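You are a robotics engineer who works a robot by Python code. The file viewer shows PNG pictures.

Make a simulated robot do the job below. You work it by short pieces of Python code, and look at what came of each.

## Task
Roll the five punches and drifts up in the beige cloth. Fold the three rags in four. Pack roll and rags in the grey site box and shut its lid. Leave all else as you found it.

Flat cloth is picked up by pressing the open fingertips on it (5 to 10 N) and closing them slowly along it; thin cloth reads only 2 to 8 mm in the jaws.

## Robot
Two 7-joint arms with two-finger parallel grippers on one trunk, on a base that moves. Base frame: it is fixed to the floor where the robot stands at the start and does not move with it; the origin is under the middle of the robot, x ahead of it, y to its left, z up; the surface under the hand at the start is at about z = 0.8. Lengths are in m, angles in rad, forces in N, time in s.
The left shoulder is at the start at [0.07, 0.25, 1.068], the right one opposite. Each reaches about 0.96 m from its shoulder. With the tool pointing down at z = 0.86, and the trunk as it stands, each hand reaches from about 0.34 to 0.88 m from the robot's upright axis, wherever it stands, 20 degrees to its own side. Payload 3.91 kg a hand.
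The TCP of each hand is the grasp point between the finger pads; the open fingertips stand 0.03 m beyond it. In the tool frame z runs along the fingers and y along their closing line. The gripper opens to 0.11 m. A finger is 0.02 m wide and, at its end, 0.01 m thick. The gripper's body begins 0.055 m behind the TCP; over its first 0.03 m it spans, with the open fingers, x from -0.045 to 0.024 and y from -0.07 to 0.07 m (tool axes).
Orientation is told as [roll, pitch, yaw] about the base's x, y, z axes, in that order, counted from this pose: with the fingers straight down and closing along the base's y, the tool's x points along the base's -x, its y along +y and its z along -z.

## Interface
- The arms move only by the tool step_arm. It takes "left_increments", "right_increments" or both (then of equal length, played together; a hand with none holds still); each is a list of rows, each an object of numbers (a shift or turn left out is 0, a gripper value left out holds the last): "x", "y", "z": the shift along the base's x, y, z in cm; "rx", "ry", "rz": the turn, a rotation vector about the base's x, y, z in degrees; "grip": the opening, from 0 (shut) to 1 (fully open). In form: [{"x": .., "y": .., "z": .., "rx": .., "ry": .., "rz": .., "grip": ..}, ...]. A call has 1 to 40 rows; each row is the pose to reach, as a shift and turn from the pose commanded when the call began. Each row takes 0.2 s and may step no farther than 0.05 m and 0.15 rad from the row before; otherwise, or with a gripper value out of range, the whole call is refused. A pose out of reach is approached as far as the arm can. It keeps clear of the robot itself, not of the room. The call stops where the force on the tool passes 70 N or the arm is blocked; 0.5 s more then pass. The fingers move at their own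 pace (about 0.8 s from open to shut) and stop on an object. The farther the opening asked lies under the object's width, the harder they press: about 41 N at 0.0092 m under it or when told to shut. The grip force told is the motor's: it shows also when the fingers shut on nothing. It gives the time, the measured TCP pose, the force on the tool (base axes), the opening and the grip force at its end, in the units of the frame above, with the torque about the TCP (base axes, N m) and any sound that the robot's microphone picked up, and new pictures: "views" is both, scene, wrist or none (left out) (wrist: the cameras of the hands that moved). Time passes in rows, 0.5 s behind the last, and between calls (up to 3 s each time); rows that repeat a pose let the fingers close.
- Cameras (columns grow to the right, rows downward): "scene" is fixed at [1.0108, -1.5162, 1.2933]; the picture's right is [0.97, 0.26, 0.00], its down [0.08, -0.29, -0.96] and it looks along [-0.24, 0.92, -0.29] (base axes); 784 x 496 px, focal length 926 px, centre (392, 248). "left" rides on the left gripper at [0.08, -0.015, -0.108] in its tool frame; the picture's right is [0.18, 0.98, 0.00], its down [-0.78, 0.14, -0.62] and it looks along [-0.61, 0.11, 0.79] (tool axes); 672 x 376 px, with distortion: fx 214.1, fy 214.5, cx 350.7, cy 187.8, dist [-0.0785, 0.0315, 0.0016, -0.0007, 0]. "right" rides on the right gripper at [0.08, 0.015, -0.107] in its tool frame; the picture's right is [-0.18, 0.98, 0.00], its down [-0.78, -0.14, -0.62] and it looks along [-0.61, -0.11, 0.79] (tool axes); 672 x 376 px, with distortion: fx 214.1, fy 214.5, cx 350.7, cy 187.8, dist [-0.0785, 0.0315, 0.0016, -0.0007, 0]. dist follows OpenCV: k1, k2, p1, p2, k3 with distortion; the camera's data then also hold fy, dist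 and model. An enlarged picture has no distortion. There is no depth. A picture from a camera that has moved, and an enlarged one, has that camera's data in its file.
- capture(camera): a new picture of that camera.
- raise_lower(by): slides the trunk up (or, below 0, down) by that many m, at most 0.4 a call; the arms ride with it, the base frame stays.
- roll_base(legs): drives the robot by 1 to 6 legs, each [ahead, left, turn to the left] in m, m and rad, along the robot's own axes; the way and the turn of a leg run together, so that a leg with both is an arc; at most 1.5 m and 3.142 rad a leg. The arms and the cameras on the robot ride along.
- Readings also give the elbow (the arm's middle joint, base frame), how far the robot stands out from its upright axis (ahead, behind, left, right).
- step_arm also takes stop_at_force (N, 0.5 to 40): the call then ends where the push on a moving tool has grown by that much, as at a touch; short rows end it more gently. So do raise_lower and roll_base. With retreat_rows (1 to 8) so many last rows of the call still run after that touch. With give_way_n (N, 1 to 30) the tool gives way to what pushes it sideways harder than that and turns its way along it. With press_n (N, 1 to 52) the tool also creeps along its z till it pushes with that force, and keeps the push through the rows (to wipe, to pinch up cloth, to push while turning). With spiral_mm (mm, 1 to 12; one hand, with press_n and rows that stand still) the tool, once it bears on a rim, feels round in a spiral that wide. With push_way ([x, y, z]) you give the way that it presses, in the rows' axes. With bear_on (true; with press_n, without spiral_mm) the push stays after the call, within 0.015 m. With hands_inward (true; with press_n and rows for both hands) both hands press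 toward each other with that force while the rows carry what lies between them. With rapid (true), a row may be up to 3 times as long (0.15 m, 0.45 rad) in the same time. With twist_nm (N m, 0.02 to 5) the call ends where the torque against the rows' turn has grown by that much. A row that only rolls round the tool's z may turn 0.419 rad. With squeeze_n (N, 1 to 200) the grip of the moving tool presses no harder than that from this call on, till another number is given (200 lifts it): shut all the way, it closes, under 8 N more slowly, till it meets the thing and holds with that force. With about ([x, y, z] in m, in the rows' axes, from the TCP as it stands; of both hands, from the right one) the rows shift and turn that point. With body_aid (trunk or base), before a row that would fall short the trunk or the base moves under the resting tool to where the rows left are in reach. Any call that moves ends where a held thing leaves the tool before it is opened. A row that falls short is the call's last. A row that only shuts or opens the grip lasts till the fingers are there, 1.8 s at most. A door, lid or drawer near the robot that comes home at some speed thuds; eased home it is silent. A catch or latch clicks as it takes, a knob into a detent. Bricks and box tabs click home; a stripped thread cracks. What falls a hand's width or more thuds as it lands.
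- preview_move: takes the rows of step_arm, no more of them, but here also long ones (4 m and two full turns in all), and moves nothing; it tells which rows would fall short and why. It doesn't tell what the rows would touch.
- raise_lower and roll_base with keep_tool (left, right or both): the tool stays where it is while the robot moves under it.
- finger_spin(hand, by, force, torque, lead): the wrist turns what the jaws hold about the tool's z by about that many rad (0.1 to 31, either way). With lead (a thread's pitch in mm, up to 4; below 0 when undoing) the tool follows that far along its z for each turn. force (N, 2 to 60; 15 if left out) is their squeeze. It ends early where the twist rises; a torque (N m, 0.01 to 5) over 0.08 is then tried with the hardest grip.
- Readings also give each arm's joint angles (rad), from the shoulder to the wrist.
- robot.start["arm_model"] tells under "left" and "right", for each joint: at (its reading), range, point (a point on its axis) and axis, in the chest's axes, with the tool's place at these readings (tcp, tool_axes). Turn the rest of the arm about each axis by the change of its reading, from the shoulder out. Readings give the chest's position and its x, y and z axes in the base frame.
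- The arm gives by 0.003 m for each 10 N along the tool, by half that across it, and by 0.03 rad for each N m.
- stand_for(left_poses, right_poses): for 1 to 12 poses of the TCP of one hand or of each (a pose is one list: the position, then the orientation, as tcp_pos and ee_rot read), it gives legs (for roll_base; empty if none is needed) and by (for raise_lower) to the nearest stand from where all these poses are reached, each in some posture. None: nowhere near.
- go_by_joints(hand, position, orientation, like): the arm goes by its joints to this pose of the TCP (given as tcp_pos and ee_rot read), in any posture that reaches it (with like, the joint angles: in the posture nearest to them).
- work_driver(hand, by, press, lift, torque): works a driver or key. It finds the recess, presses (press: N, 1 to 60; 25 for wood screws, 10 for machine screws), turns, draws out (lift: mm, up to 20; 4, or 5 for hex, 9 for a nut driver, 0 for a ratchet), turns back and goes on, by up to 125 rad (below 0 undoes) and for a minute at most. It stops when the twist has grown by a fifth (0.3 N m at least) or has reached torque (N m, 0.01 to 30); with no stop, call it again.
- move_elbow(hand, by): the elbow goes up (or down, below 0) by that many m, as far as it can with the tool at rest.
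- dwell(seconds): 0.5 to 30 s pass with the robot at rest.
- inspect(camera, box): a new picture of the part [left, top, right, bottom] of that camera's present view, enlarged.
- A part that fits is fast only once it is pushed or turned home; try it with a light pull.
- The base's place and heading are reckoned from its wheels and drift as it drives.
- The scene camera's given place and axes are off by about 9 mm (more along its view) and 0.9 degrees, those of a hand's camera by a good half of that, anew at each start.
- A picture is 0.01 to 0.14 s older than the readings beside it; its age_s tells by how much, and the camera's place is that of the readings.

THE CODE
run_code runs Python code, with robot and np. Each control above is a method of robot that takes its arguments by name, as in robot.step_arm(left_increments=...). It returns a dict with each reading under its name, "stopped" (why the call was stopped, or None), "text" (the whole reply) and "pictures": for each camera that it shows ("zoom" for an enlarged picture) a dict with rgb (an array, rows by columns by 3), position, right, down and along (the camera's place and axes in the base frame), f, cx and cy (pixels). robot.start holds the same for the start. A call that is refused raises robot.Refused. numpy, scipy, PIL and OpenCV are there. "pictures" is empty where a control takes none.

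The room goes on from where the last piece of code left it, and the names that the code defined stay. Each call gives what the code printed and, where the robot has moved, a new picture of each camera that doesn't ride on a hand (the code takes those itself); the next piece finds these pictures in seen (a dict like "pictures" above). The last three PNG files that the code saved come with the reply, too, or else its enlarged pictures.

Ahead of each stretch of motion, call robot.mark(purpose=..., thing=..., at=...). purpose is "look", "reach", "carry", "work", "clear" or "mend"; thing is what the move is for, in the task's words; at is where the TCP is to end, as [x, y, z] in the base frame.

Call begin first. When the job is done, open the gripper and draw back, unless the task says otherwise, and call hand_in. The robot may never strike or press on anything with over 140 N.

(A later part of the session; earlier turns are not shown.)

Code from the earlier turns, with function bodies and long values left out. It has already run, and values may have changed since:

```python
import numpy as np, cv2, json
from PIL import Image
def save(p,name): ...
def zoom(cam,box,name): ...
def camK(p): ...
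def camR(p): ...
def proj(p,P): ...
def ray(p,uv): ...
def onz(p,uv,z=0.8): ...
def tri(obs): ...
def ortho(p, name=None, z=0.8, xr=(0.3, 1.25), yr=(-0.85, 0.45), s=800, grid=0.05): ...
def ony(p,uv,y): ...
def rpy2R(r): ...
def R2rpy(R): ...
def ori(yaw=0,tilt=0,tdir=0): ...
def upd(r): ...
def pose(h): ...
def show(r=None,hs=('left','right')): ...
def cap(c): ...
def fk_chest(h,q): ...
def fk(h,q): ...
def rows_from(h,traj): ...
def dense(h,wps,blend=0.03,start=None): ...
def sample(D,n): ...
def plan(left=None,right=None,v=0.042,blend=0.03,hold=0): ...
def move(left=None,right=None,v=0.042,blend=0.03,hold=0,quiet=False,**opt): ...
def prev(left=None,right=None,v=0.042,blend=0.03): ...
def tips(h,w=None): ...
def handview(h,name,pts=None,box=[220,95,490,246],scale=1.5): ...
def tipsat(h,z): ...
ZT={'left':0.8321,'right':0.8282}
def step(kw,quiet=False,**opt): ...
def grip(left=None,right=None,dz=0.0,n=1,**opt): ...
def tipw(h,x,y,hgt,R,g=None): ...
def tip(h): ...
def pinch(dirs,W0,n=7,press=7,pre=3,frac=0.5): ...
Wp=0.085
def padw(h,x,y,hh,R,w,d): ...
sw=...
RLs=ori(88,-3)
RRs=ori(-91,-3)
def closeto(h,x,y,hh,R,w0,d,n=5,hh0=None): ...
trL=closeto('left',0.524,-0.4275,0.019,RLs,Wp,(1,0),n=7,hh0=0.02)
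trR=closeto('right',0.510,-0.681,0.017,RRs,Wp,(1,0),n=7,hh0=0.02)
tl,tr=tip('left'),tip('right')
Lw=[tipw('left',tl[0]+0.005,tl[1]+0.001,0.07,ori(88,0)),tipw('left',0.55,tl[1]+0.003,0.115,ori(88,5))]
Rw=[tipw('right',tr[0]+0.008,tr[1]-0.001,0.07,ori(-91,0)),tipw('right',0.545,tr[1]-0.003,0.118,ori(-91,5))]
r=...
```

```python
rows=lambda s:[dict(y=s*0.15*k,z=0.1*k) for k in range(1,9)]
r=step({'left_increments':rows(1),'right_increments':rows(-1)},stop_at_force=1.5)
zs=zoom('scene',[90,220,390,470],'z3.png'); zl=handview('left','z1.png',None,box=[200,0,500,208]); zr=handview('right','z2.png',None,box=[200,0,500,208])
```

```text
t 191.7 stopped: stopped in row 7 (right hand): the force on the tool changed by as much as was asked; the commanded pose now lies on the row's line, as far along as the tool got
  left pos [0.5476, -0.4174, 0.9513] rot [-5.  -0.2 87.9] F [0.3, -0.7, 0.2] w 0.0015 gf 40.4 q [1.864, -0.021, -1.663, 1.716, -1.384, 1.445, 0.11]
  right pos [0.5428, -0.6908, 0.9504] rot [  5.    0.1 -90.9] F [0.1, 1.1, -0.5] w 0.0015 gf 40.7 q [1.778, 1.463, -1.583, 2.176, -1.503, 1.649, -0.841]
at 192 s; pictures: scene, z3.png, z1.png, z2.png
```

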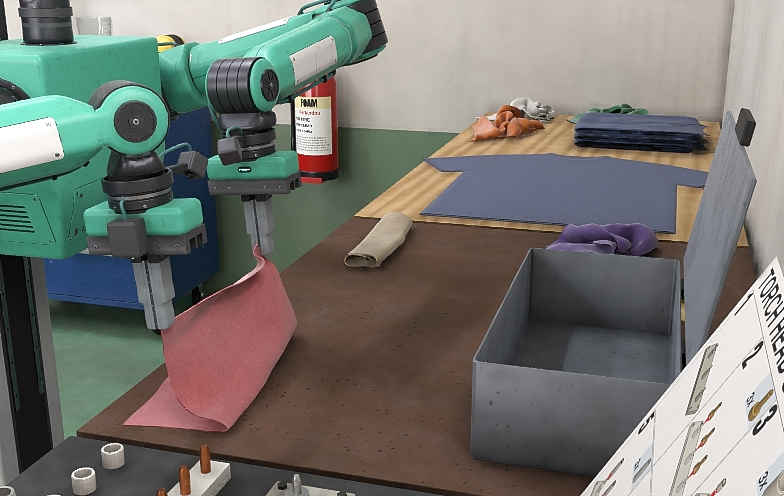

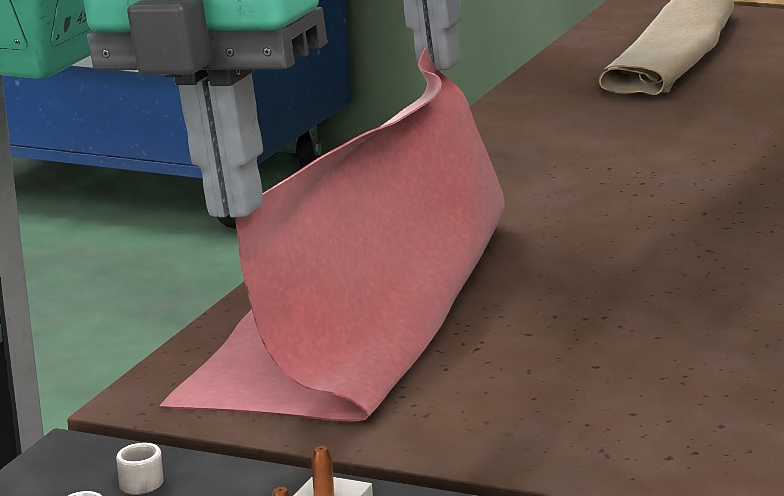

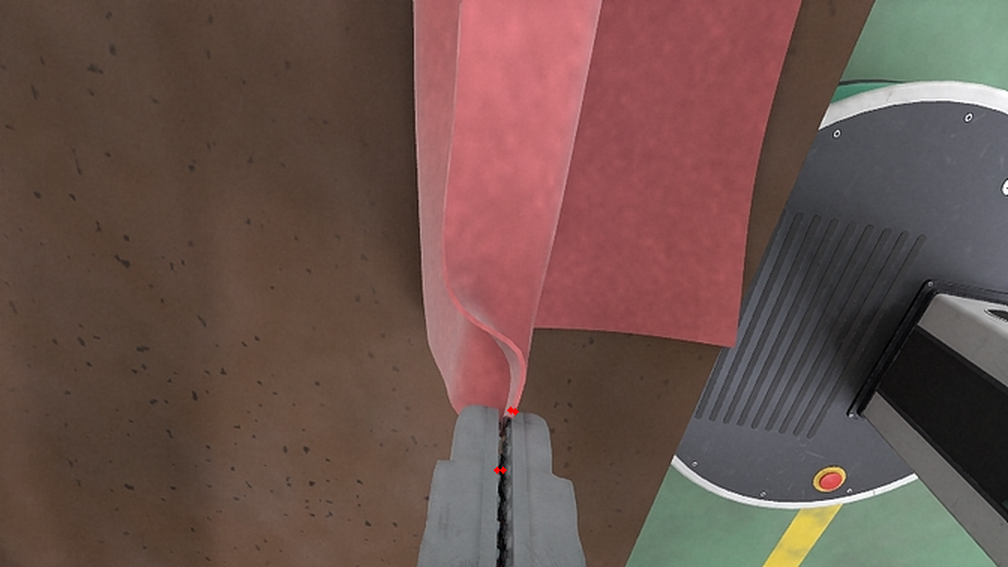

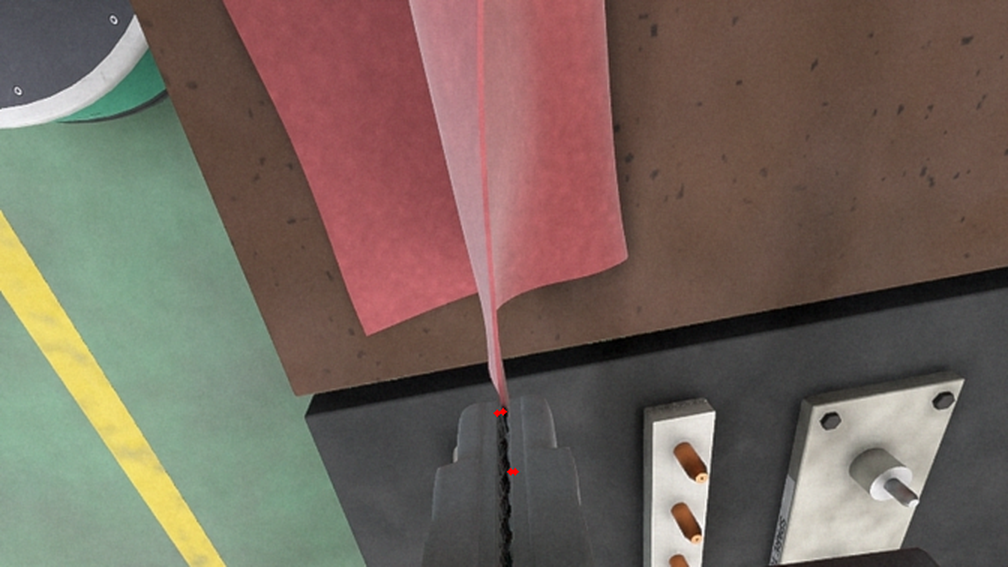

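```python
bL=onz(zl,np.array([(738,346)])/1.5,0.803)[0]; bR=onz(zr,np.array([(367,334)])/1.5,0.80)[0]; print(bL,bR)
tl,tr=tip('left'),tip('right'); print(tl,tr)
dy=((bL[1]+bR[1])-(tl[1]+tr[1]))/2
eL=np.array([bL[0]+0.008,tl[1]+dy-0.001]); eR=np.array([bR[0]+0.008,tr[1]+dy+0.001])
arc=[(0.45,0.088,14),(0.8,0.048,20),(1.0,0.009,22)]
Lw=[tipw('left',*(tl[:2]+(eL-tl[:2])*a),hh,ori(88,t,0)) for a,hh,t in arc]
Rw=[tipw('right',*(tr[:2]+(eR-tr[:2])*a),hh,ori(-91,t,0)) for a,hh,t in arc]
t=robot.preview_move(**plan(Lw,Rw,0.02,0.015))['text']; print(t)
assert 'every row' in t
robot.mark(purpose='work',thing='pink rag, first fold',at=Lw[-1][0].tolist())
r=move(Lw,Rw,v=0.02,blend=0.015)
zl=handview('left','z1.png',None,box=[120,0,580,258]); zr=handview('right','z2.png',None,box=[120,0,580,258]); zs=zoom('scene',[70,310,350,486],'z3.png')
```

```text
[ 0.4526 -0.4181  0.803 ] [ 0.4905 -0.6885  0.8   ]
[ 0.5502 -0.4174  0.1193] [ 0.5454 -0.6908  0.1223]
every row is in reach
t 194.8 stopped: None
  left pos [0.449, -0.4182, 0.839] rot [-22.2  -0.6  88.2] F [0.6, -0.8, 0.8] w 0.0015 gf 41.3 q [1.852, -0.227, -1.88, 2.009, -1.794, 1.36, 0.674]
  right pos [0.4862, -0.689, 0.8367] rot [ 22.2   0.4 -90.8] F [-0.7, 0.6, 3.6] w 0.0015 gf 41.0 q [1.539, 1.735, -1.761, 2.457, -2.025, 1.147, -0.742]
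at 195 s; pictures: scene, z1.png, z2.png, z3.png
```

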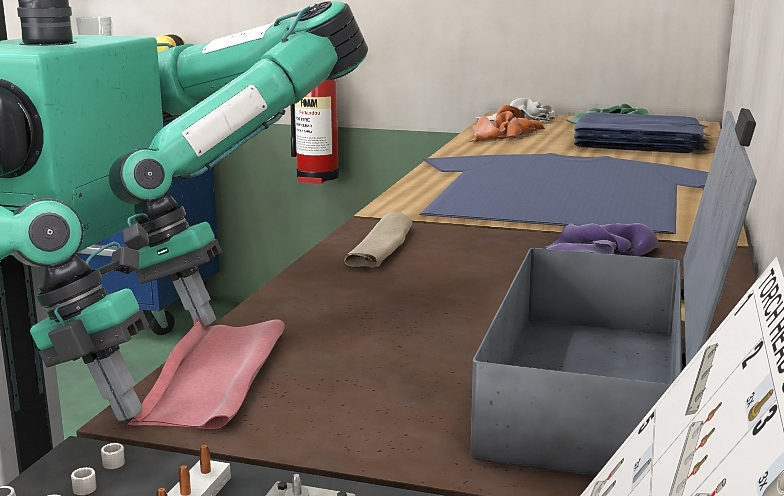

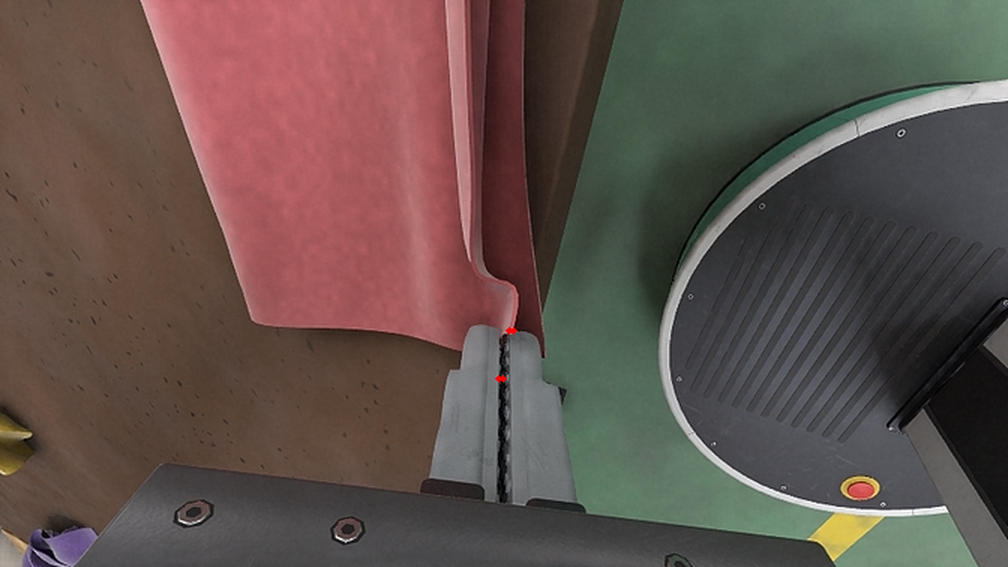

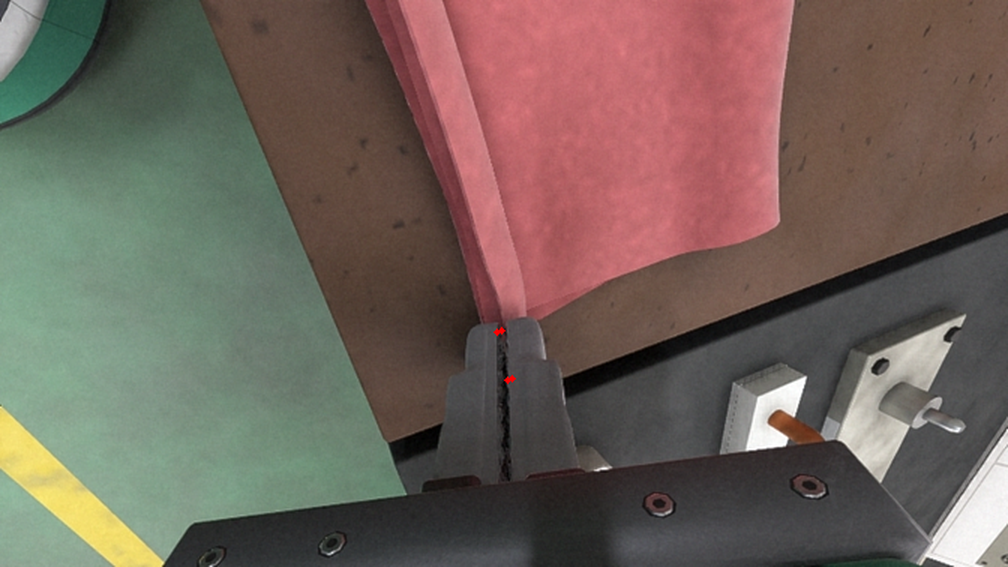

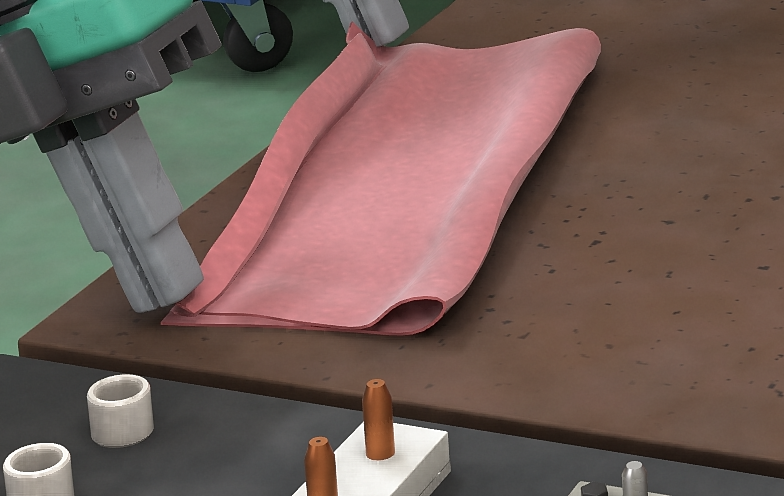

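```python
tl,tr=tip('left'),tip('right'); print(tl,tr)
Lw=[tipw('left',tl[0]-0.006,tl[1],0.018,ori(88,20,0)),tipw('left',tl[0]-0.02,tl[1]-0.002,0.009,ori(88,20,0))]
Rw=[tipw('right',tr[0]-0.006,tr[1],0.018,ori(-91,18,0)),tipw('right',tr[0]-0.024,tr[1]-0.002,0.011,ori(-91,16,0))]
t=robot.preview_move(**plan(Lw,Rw,0.01,0.005))['text']; print(t)
assert 'every row' in t
r=move(Lw,Rw,v=0.01,blend=0.005)
zl=handview('left','z1.png',None,box=[120,0,580,258]); zr=handview('right','z2.png',None,box=[120,0,580,258]); zs=zoom('scene',[70,310,350,486],'z3.png')
```

```text
[ 0.4604 -0.4183  0.0091] [ 0.4975 -0.689   0.0107]
every row is in reach
t 196.4 stopped: None
  left pos [0.43, -0.4195, 0.8391] rot [-20.2  -0.4  88.2] F [0.5, -0.9, 0.3] w 0.0015 gf 40.7 q [1.841, -0.239, -1.859, 2.025, -1.768, 1.363, 0.696]
  right pos [0.4662, -0.6905, 0.8376] rot [ 16.2   0.  -91. ] F [0.9, 1.2, 3.1] w 0.0015 gf 41.2 q [1.532, 1.744, -1.728, 2.463, -1.923, 1.239, -0.78]
at 196 s; pictures: scene, z1.png, z2.png, z3.png
```

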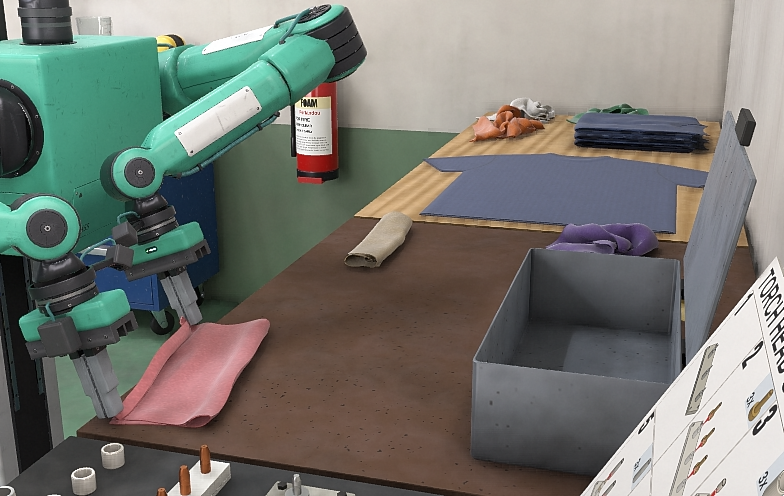

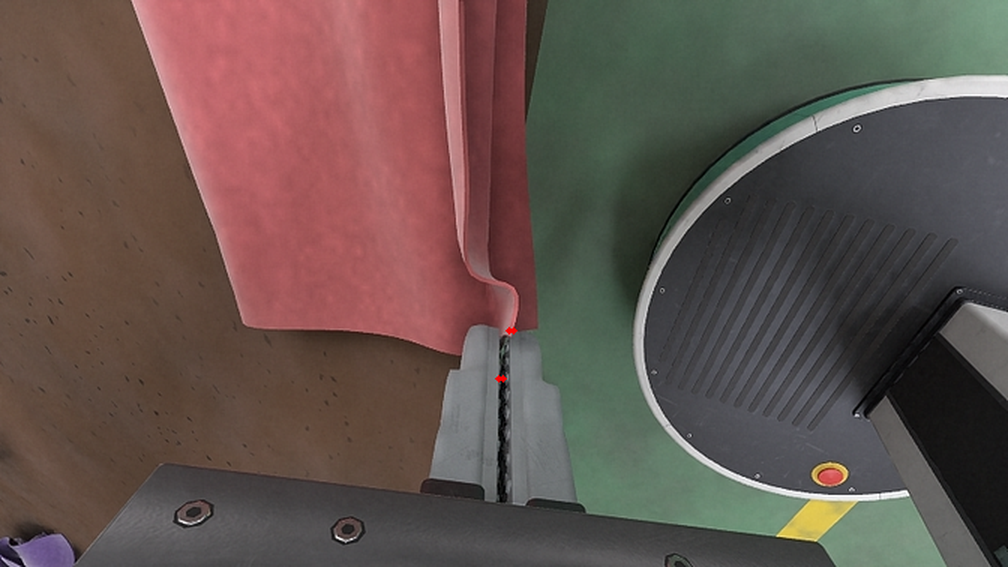

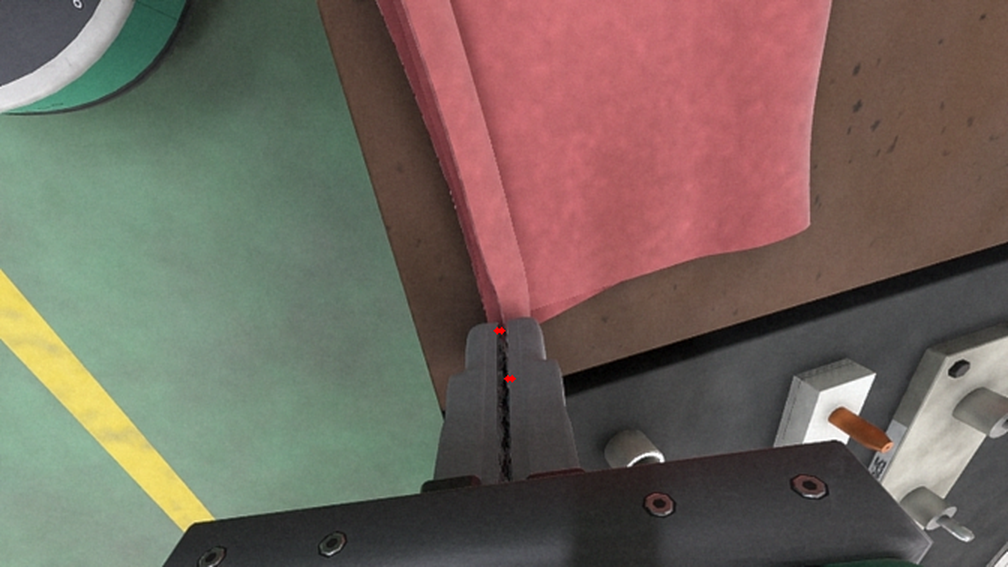

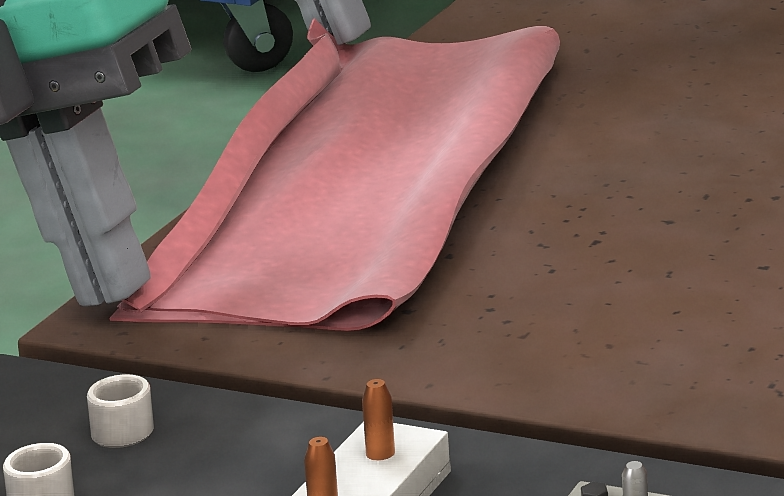

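```python
za=zoom('scene',[85,385,175,440],'z1.png'); zb=zoom('scene',[140,300,240,385],'z2.png'); zc_=zoom('right',[290,90,420,170],'z3.png')
```

```text
at 196 s; pictures: z1.png, z2.png, z3.png
```

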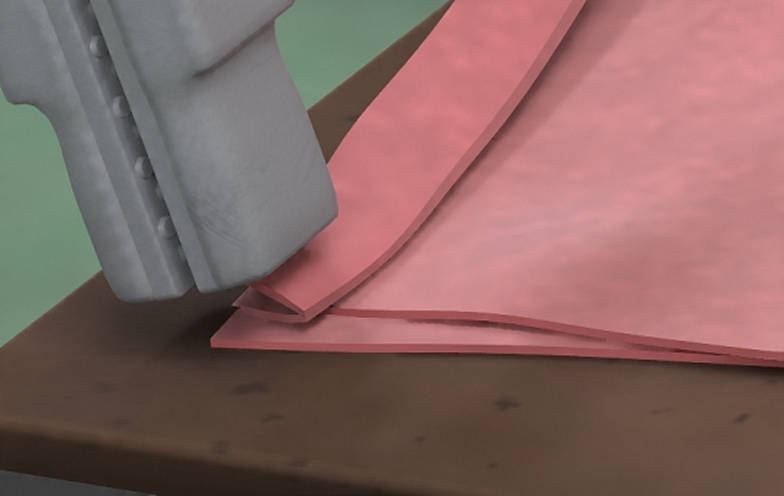

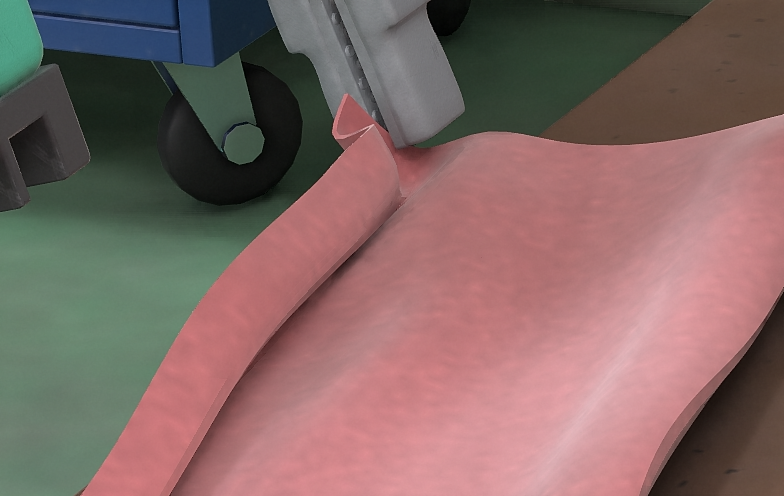

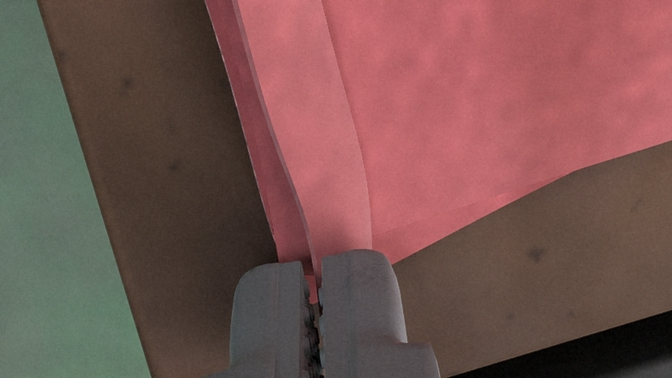

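```python
robot.mark(purpose='clear',thing='pink rag, first fold',at=[0.45,-0.42,0.89])
tl,tr=tip('left'),tip('right')
r=move([tipw('left',tl[0]-0.008,tl[1],0.016,ori(88,14,0),0.028)],[tipw('right',tr[0]-0.004,tr[1],0.018,ori(-91,10,0),0.028)],v=0.006,hold=1)
robot.mark(purpose='reach',thing='pink rag, left end',at=[0.51,-0.43,0.835])
Lw=[tipw('left',tl[0]-0.004,tl[1]+0.01,0.07,ori(88,5,0),0.028),tipw('left',0.60,-0.16,0.16,ori(45),0.03),tipw('left',0.78,-0.10,0.19,ori(0,20,0),0.04)]
Rw=[tipw('right',tr[0]+0.004,tr[1],0.07,ori(-91,2,0),0.028),tipw('right',0.50,-0.62,0.10,ori(-45),0.036),tipw('right',0.505,-0.44,0.055,ori(6),0.036)]
t=robot.preview_move(**plan(Lw,Rw))['text']; print(t)
assert 'every row' in t
r=move(Lw,Rw)
zr=handview('right','z2.png',tipsat('right',0.80),box=[60,0,560,280]); zs=zoom('scene',[90,300,330,450],'z3.png')
zl=robot.inspect(camera='left',box=[140,0,560,236])['pictures']['zoom']; Image.fromarray(zl['rgb']).resize((1008,567),Image.LANCZOS).save('z1.png')
```

```text
t 198.8 stopped: None
  left pos [0.4252, -0.4203, 0.847] rot [-13.8  -0.7  88. ] F [0.2, 0.0, 0.2] w 0.0276 gf 0.0 q [1.815, -0.201, -1.815, 2.004, -1.674, 1.349, 0.611]
  right pos [0.4652, -0.6921, 0.8445] rot [  9.7   0.5 -90.9] F [0.1, 0.4, -0.5] w 0.0276 gf 0.1 q [1.543, 1.703, -1.686, 2.417, -1.789, 1.342, -0.817]
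every row is in reach
t 203.4 stopped: None
  left pos [0.7703, -0.1, 1.0196] rot [ -0.2 -20.1   0.2] F [0.4, 0.0, 0.2] w 0.0397 gf 0.1 q [1.834, 0.649, -1.606, 1.672, -1.651, 1.487, -2.11]
  right pos [0.5055, -0.4392, 0.8832] rot [0.1 0.  5.8] F [0.1, 0.5, -0.4] w 0.0357 gf 0.1 q [1.588, 0.85, -1.583, 2.344, -1.566, 1.56, -1.751]
at 203 s; pictures: scene, z2.png, z3.png, z1.png
```

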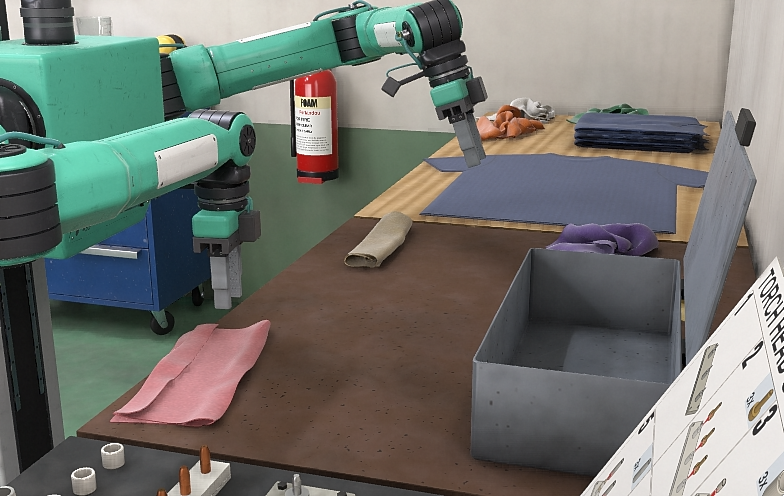

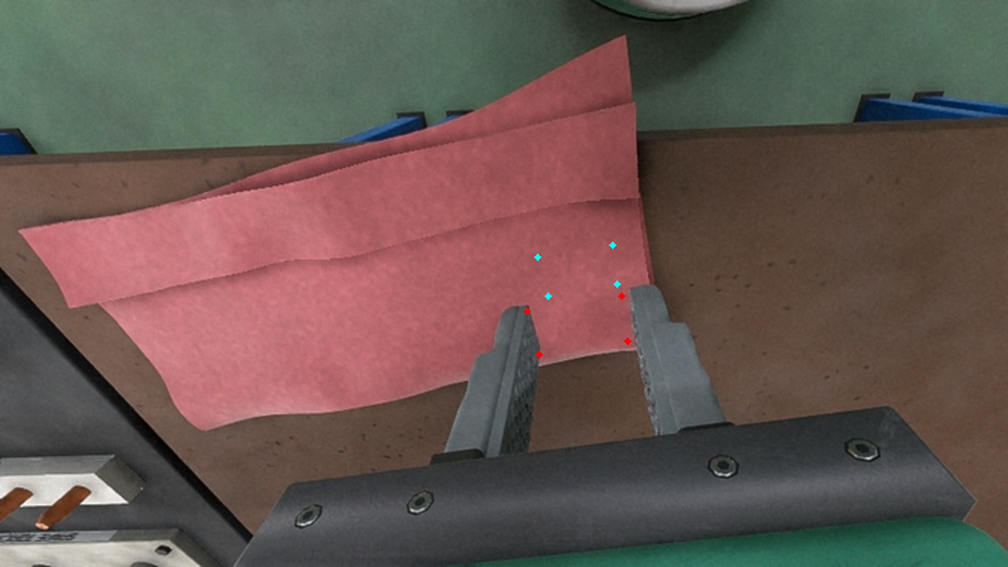

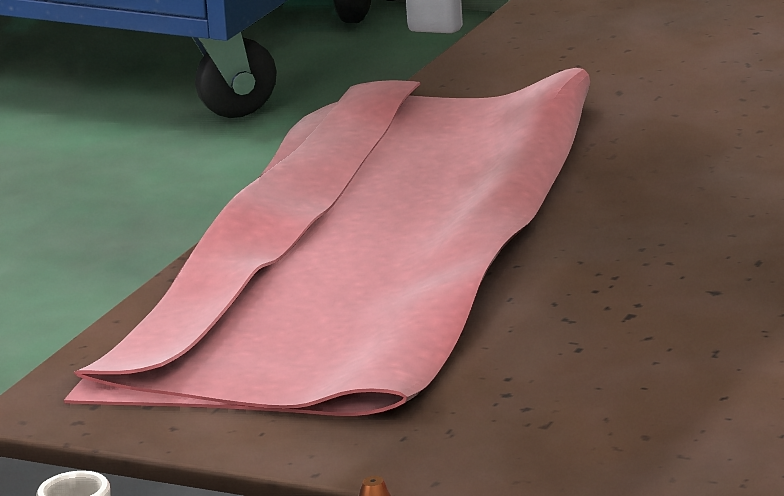

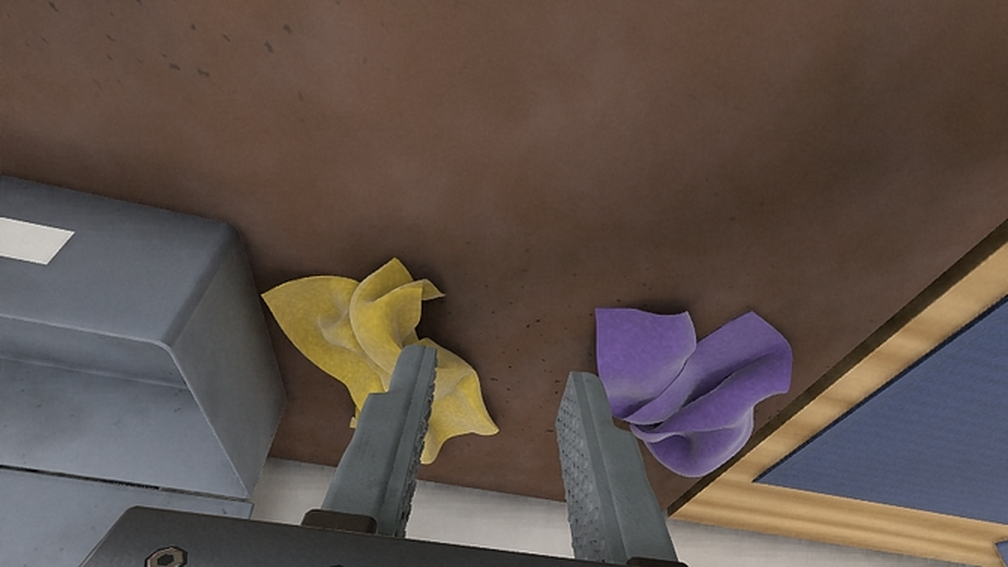

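```python
LY=dict(cap('left'))  # keeps the view of the crumpled rags
zY=robot.inspect(camera='left',box=[220,90,500,220])['pictures']['zoom']
zw=robot.inspect(camera='right',box=[40,0,520,270])['pictures']['zoom']
ortho(zw,'oR.png',z=0.808,xr=(0.40,0.63),yr=(-0.73,-0.37),s=2800,grid=0.02);
za=zoom('scene',[100,385,240,440],'z1.png'); zb=zoom('scene',[165,305,285,365],'z2.png')
```

```text
at 203 s; pictures: oR.png, z1.png, z2.png
```

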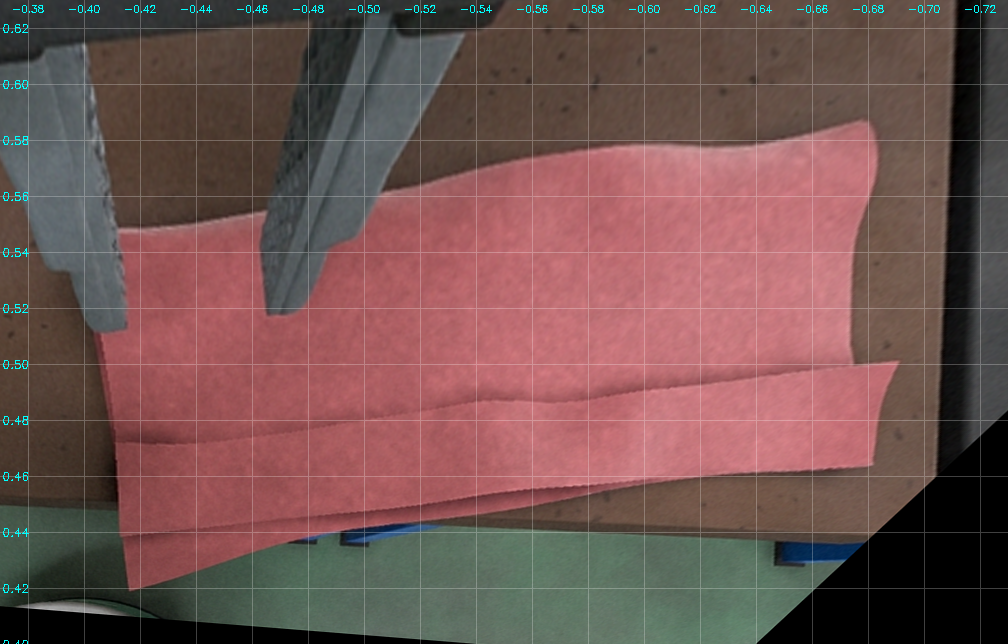

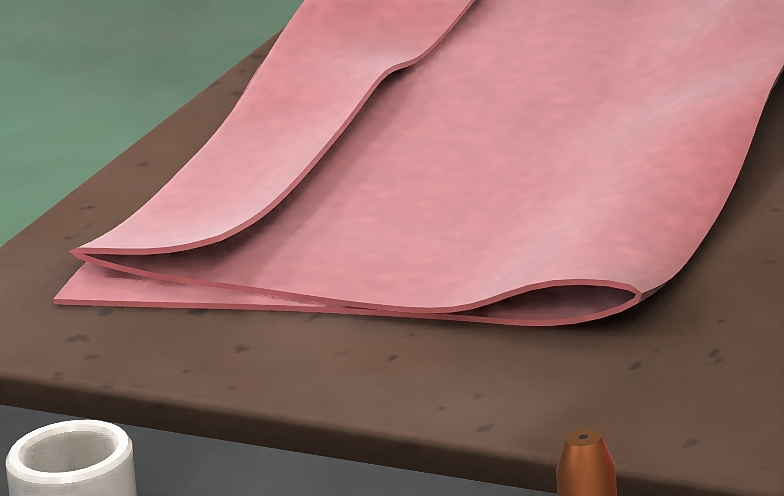

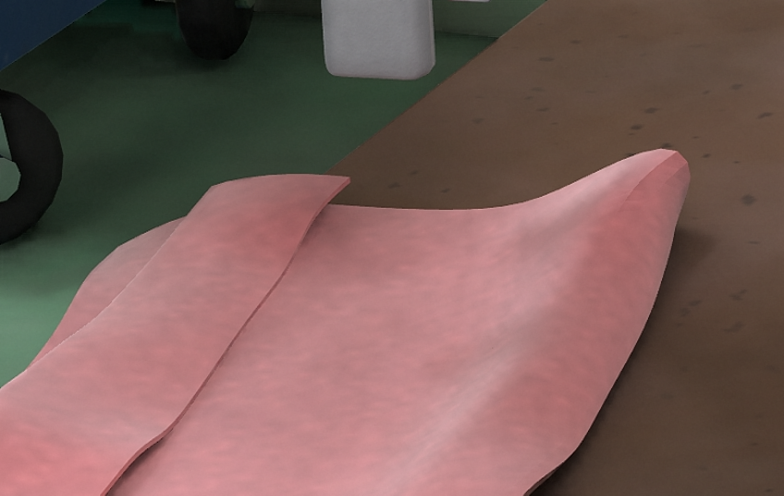

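```python
Wp=0.06
RLs=ori(95,-3); RRs=ori(-85,-3); dv=np.array([np.cos(np.radians(5)),np.sin(np.radians(5))])
aL=np.array([0.473,-0.423]); aR=np.array([0.497,-0.668])
Lw=[tipw('left',0.56,-0.32,0.12,ori(70),Wp),padw('left',*(aL+dv*0.01),0.06,RLs,Wp,(1,0)),padw('left',*(aL+dv*0.01),0.025,RLs,Wp,(1,0))]
Rw=[tipw('right',0.49,-0.64,0.07,ori(-50),Wp),padw('right',*(aR+dv*0.01),0.055,RRs,Wp,(1,0)),padw('right',*(aR+dv*0.01),0.025,RRs,Wp,(1,0))]
t=robot.preview_move(**plan(Lw,Rw,blend=0.02))['text']; print(t)
assert 'every row' in t
robot.mark(purpose='mend',thing='pink rag, hem',at=Lw[-1][0].tolist())
r=move(Lw,Rw,blend=0.02)
zl=handview('left','z1.png',tipsat('left',0.812),box=[200,40,500,208]); zr=handview('right','z2.png',tipsat('right',0.812),box=[200,40,500,208])
```

```text
every row is in reach
t 208.0 stopped: None
  left pos [0.4532, -0.4247, 0.859] rot [ 3.1 -0.5 95. ] F [0.2, 0.3, 0.5] w 0.0598 gf 0.2 q [1.677, -0.087, -1.712, 1.852, -1.459, 1.381, 0.436]
  right pos [0.4773, -0.6697, 0.8546] rot [ -3.1   0.3 -84.8] F [-0.1, 0.6, -0.3] w 0.0598 gf 0.0 q [1.504, 1.522, -1.592, 2.32, -1.597, 1.546, -0.866]
at 208 s; pictures: scene, z1.png, z2.png
```

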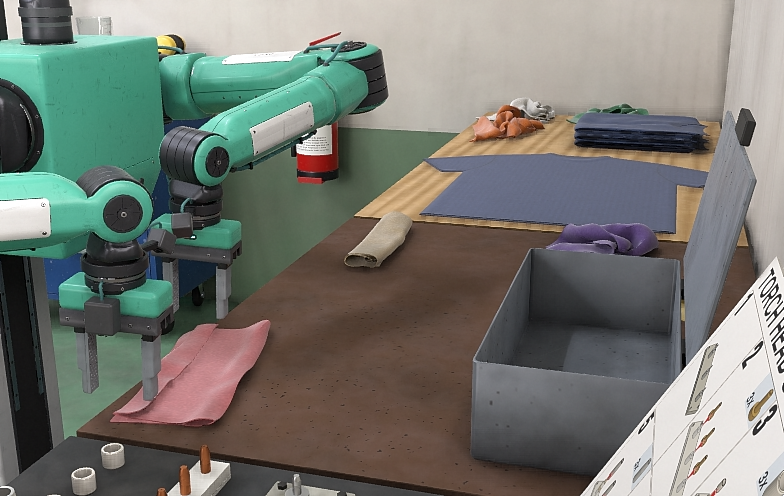

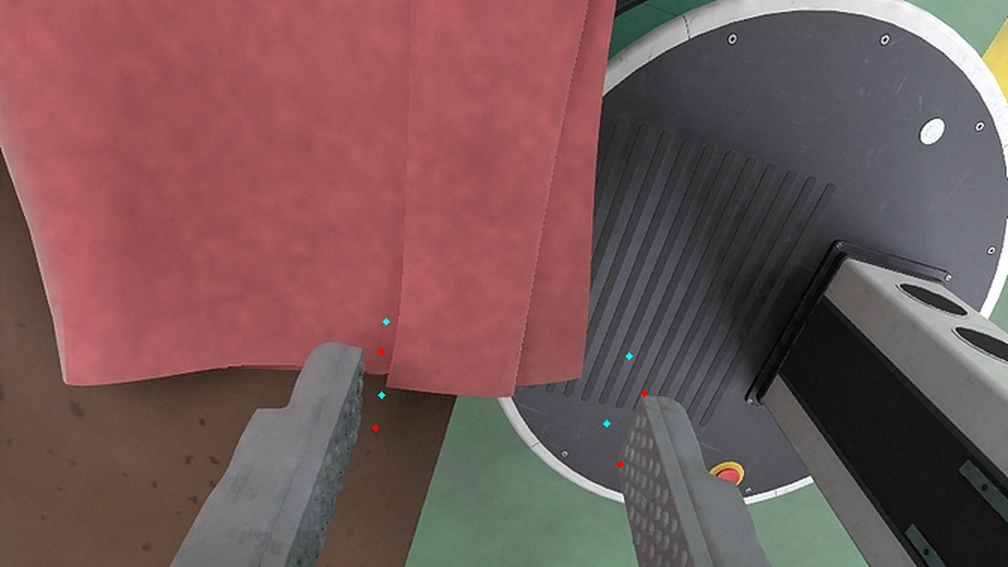

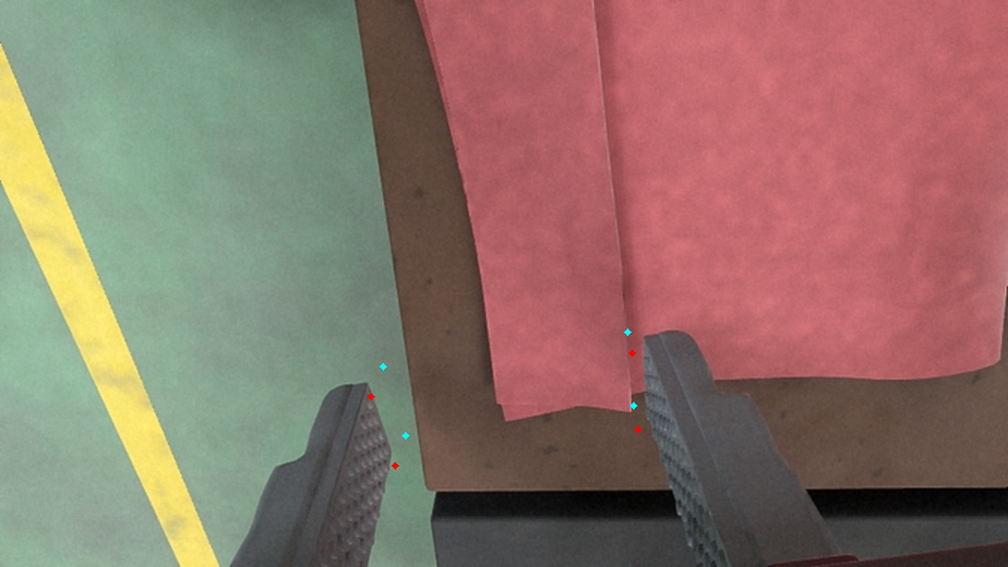

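```python
eL=onz(zl,np.array([(391,370),(514,396)])/1.5,0.813); eR=onz(zr,np.array([(628,370),(505,420)])/1.5,0.813); print(eL,eR)
aL=np.array([eL[0,0]-0.002,-0.4265]); aR=np.array([eR[0,0]-0.002,-0.6655])
sw=[(0.008,0.006),(-0.005,0.006),(-0.014,0.014),(-0.027,0.019),(-0.035,0.017)]
Lw=[padw('left',*(aL+dv*dx),hh,RLs,Wp,(1,0)) for dx,hh in sw]; Rw=[padw('right',*(aR+dv*dx),hh+0.002*(i<3),RRs,Wp,(1,0)) for i,(dx,hh) in enumerate(sw)]
t=robot.preview_move(**plan(Lw,Rw,0.008,0.002))['text']; print(t)
assert 'every row' in t
r=move(Lw,Rw,v=0.008,blend=0.002)
zl=handview('left','z1.png',None,box=[200,40,500,208]); zr=handview('right','z2.png',None,box=[200,40,500,208]); zs=zoom('scene',[60,295,300,447],'z3.png')
```

```text
[[ 0.479  -0.4199  0.813 ]
 [ 0.4475 -0.4199  0.813 ]] [[ 0.5047 -0.6666  0.813 ]
 [ 0.4739 -0.6788  0.813 ]]
every row is in reach
t 210.4 stopped: None
  left pos [0.4126, -0.4322, 0.8512] rot [ 3.1  0.  95. ] F [0.4, 0.3, 0.5] w 0.0598 gf 0.1 q [1.681, -0.141, -1.724, 1.908, -1.478, 1.347, 0.546]
  right pos [0.438, -0.6714, 0.8466] rot [ -3.1   0.1 -85.1] F [-0.1, 0.4, -0.1] w 0.0598 gf 0.0 q [1.466, 1.616, -1.592, 2.417, -1.628, 1.524, -0.855]
at 211 s; pictures: scene, z1.png, z2.png, z3.png
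```

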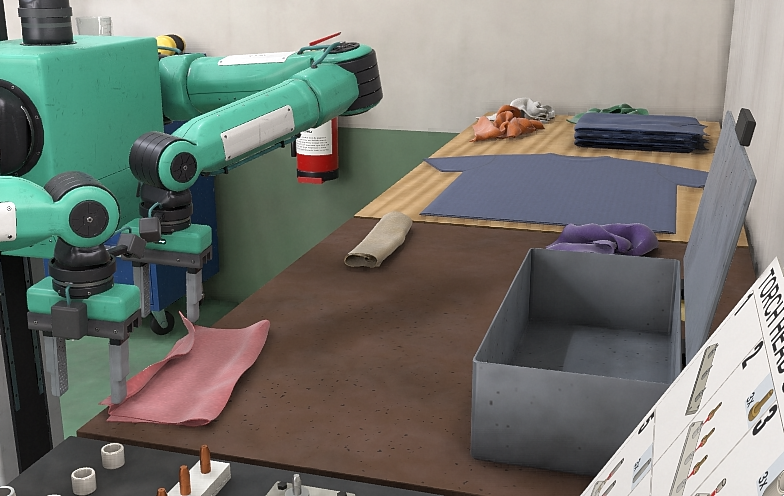

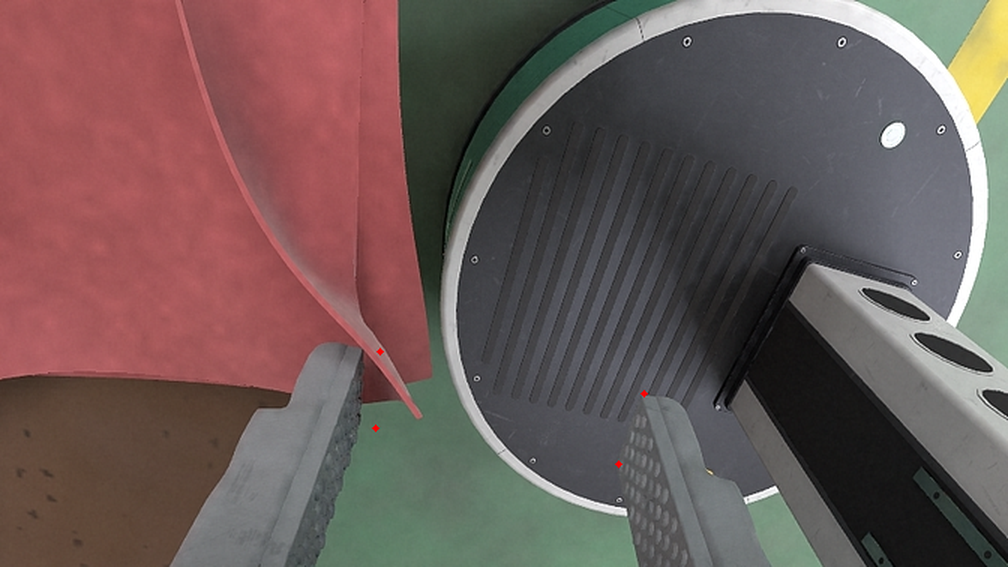

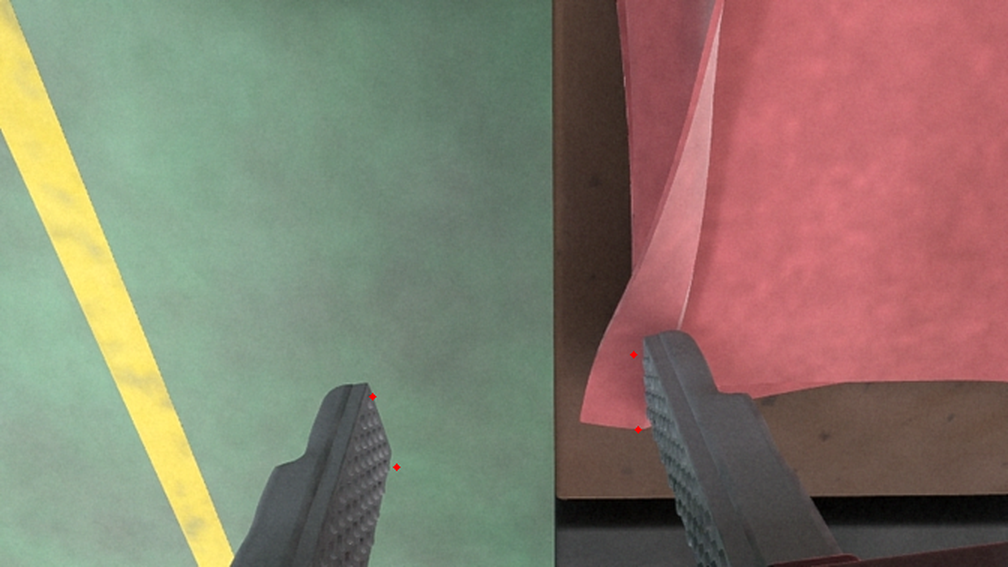

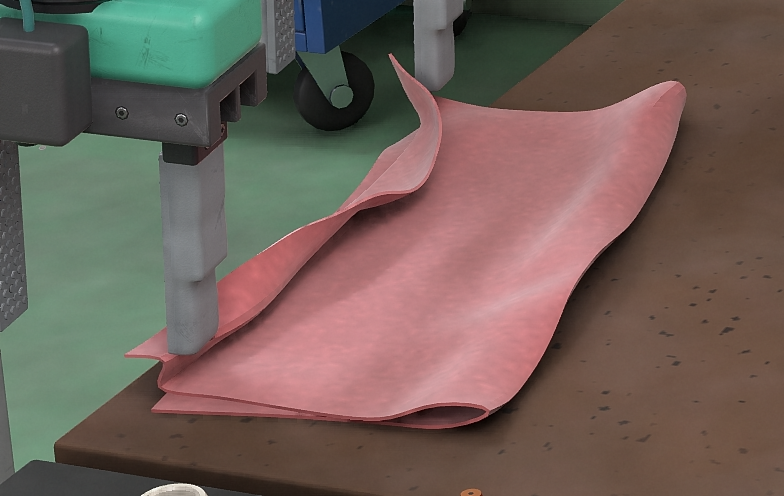

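```python
pLp=aL+dv*(-0.035); pRp=aR+dv*(-0.035)
trL=[];trR=[]
for k,(w,t,hR,dxR) in enumerate([(0.05,2,0.019,0.002),(0.04,8,0.018,0.004),(0.03,14,0.016,0.005),(0.022,18,0.0145,0.005),(0.014,18,0.0135,0.005),(0.007,18,0.013,0.005),(0,18,0.013,0.005),(0,18,0.013,0.005),(0,18,0.013,0.005)]):
    ws=w+0.002*(w>0)
    trR.append(padw('right',*(pRp+dv*dxR),hR,ori(-85,t,5),ws,(1,0))[:2]+(w,))
    trL.append(padw('left',*(pLp+dv*0.001),0.017-0.002*min(k,4)/4,ori(95,min(t,6),5),ws,(1,0))[:2]+(w,))
kw={'left_increments':rows_from('left',trL),'right_increments':rows_from('right',trR)}
t=robot.preview_move(**kw)['text']; print(t)
assert 'every row' in t
r=step(kw)
zl=handview('left','z1.png',None,box=[230,70,470,205]); zr=handview('right','z2.png',None,box=[230,70,470,205]); zs=zoom('scene',[60,295,300,447],'z3.png')
```

```text
right hand would fall short: row 4 (row 4: joint 4 at its end (1 is at the shoulder); short by 0.002 m and 0.052 rad; another posture of the arm reaches the last pose; with body_aid the robot looks for a place from which the rows are in reach)
Traceback (most recent call last):
  File "code69", line 10, in <module>
    assert 'every row' in t
           ^^^^^^^^^^^^^^^^
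AssertionError
at 211 s; pictures: scene
```

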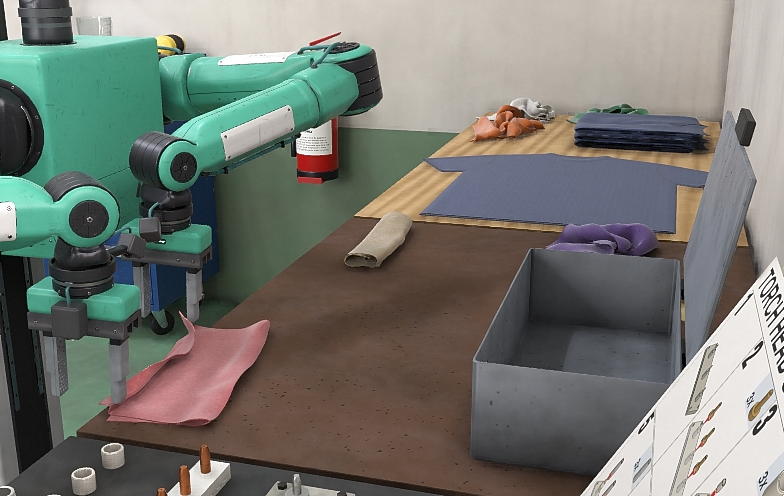

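```python
trL=[];trR=[]
for k,(w,t,hR,dxR) in enumerate([(0.05,2,0.019,0.002),(0.04,7,0.017,0.004),(0.03,11,0.015,0.006),(0.022,13,0.0135,0.006),(0.014,14,0.0125,0.006),(0.007,14,0.012,0.006),(0,14,0.012,0.006),(0,14,0.012,0.006),(0,14,0.012,0.006)]):
    ws=w+0.002*(w>0)
    trR.append(padw('right',*(pRp+dv*dxR),hR,ori(-85,t,5),ws,(1,0))[:2]+(w,))
    trL.append(padw('left',*(pLp+dv*0.001),0.017-0.002*min(k,4)/4,ori(95,min(t,6),5),ws,(1,0))[:2]+(w,))
kw={'left_increments':rows_from('left',trL),'right_increments':rows_from('right',trR)}
t=robot.preview_move(**kw)['text']; print(t)
assert 'every row' in t
r=step(kw)
zl=handview('left','z1.png',None,box=[230,70,470,205]); zr=handview('right','z2.png',None,box=[230,70,470,205]); zs=zoom('scene',[60,295,300,447],'z3.png')
```

```text
every row is in reach
t 212.6 stopped: None
  left pos [0.4381, -0.4302, 0.8466] rot [-5.9 -0.1 95. ] F [0.2, 0.2, 0.2] w 0.0012 gf 41.3 q [1.738, -0.159, -1.768, 1.913, -1.578, 1.361, 0.585]
  right pos [0.4652, -0.6689, 0.8394] rot [ 13.8   0.1 -85.1] F [-0.3, 0.4, -0.5] w 0.0 gf 32.3 q [1.466, 1.689, -1.644, 2.477, -1.869, 1.271, -0.829]
at 213 s; pictures: scene, z1.png, z2.png, z3.png
```

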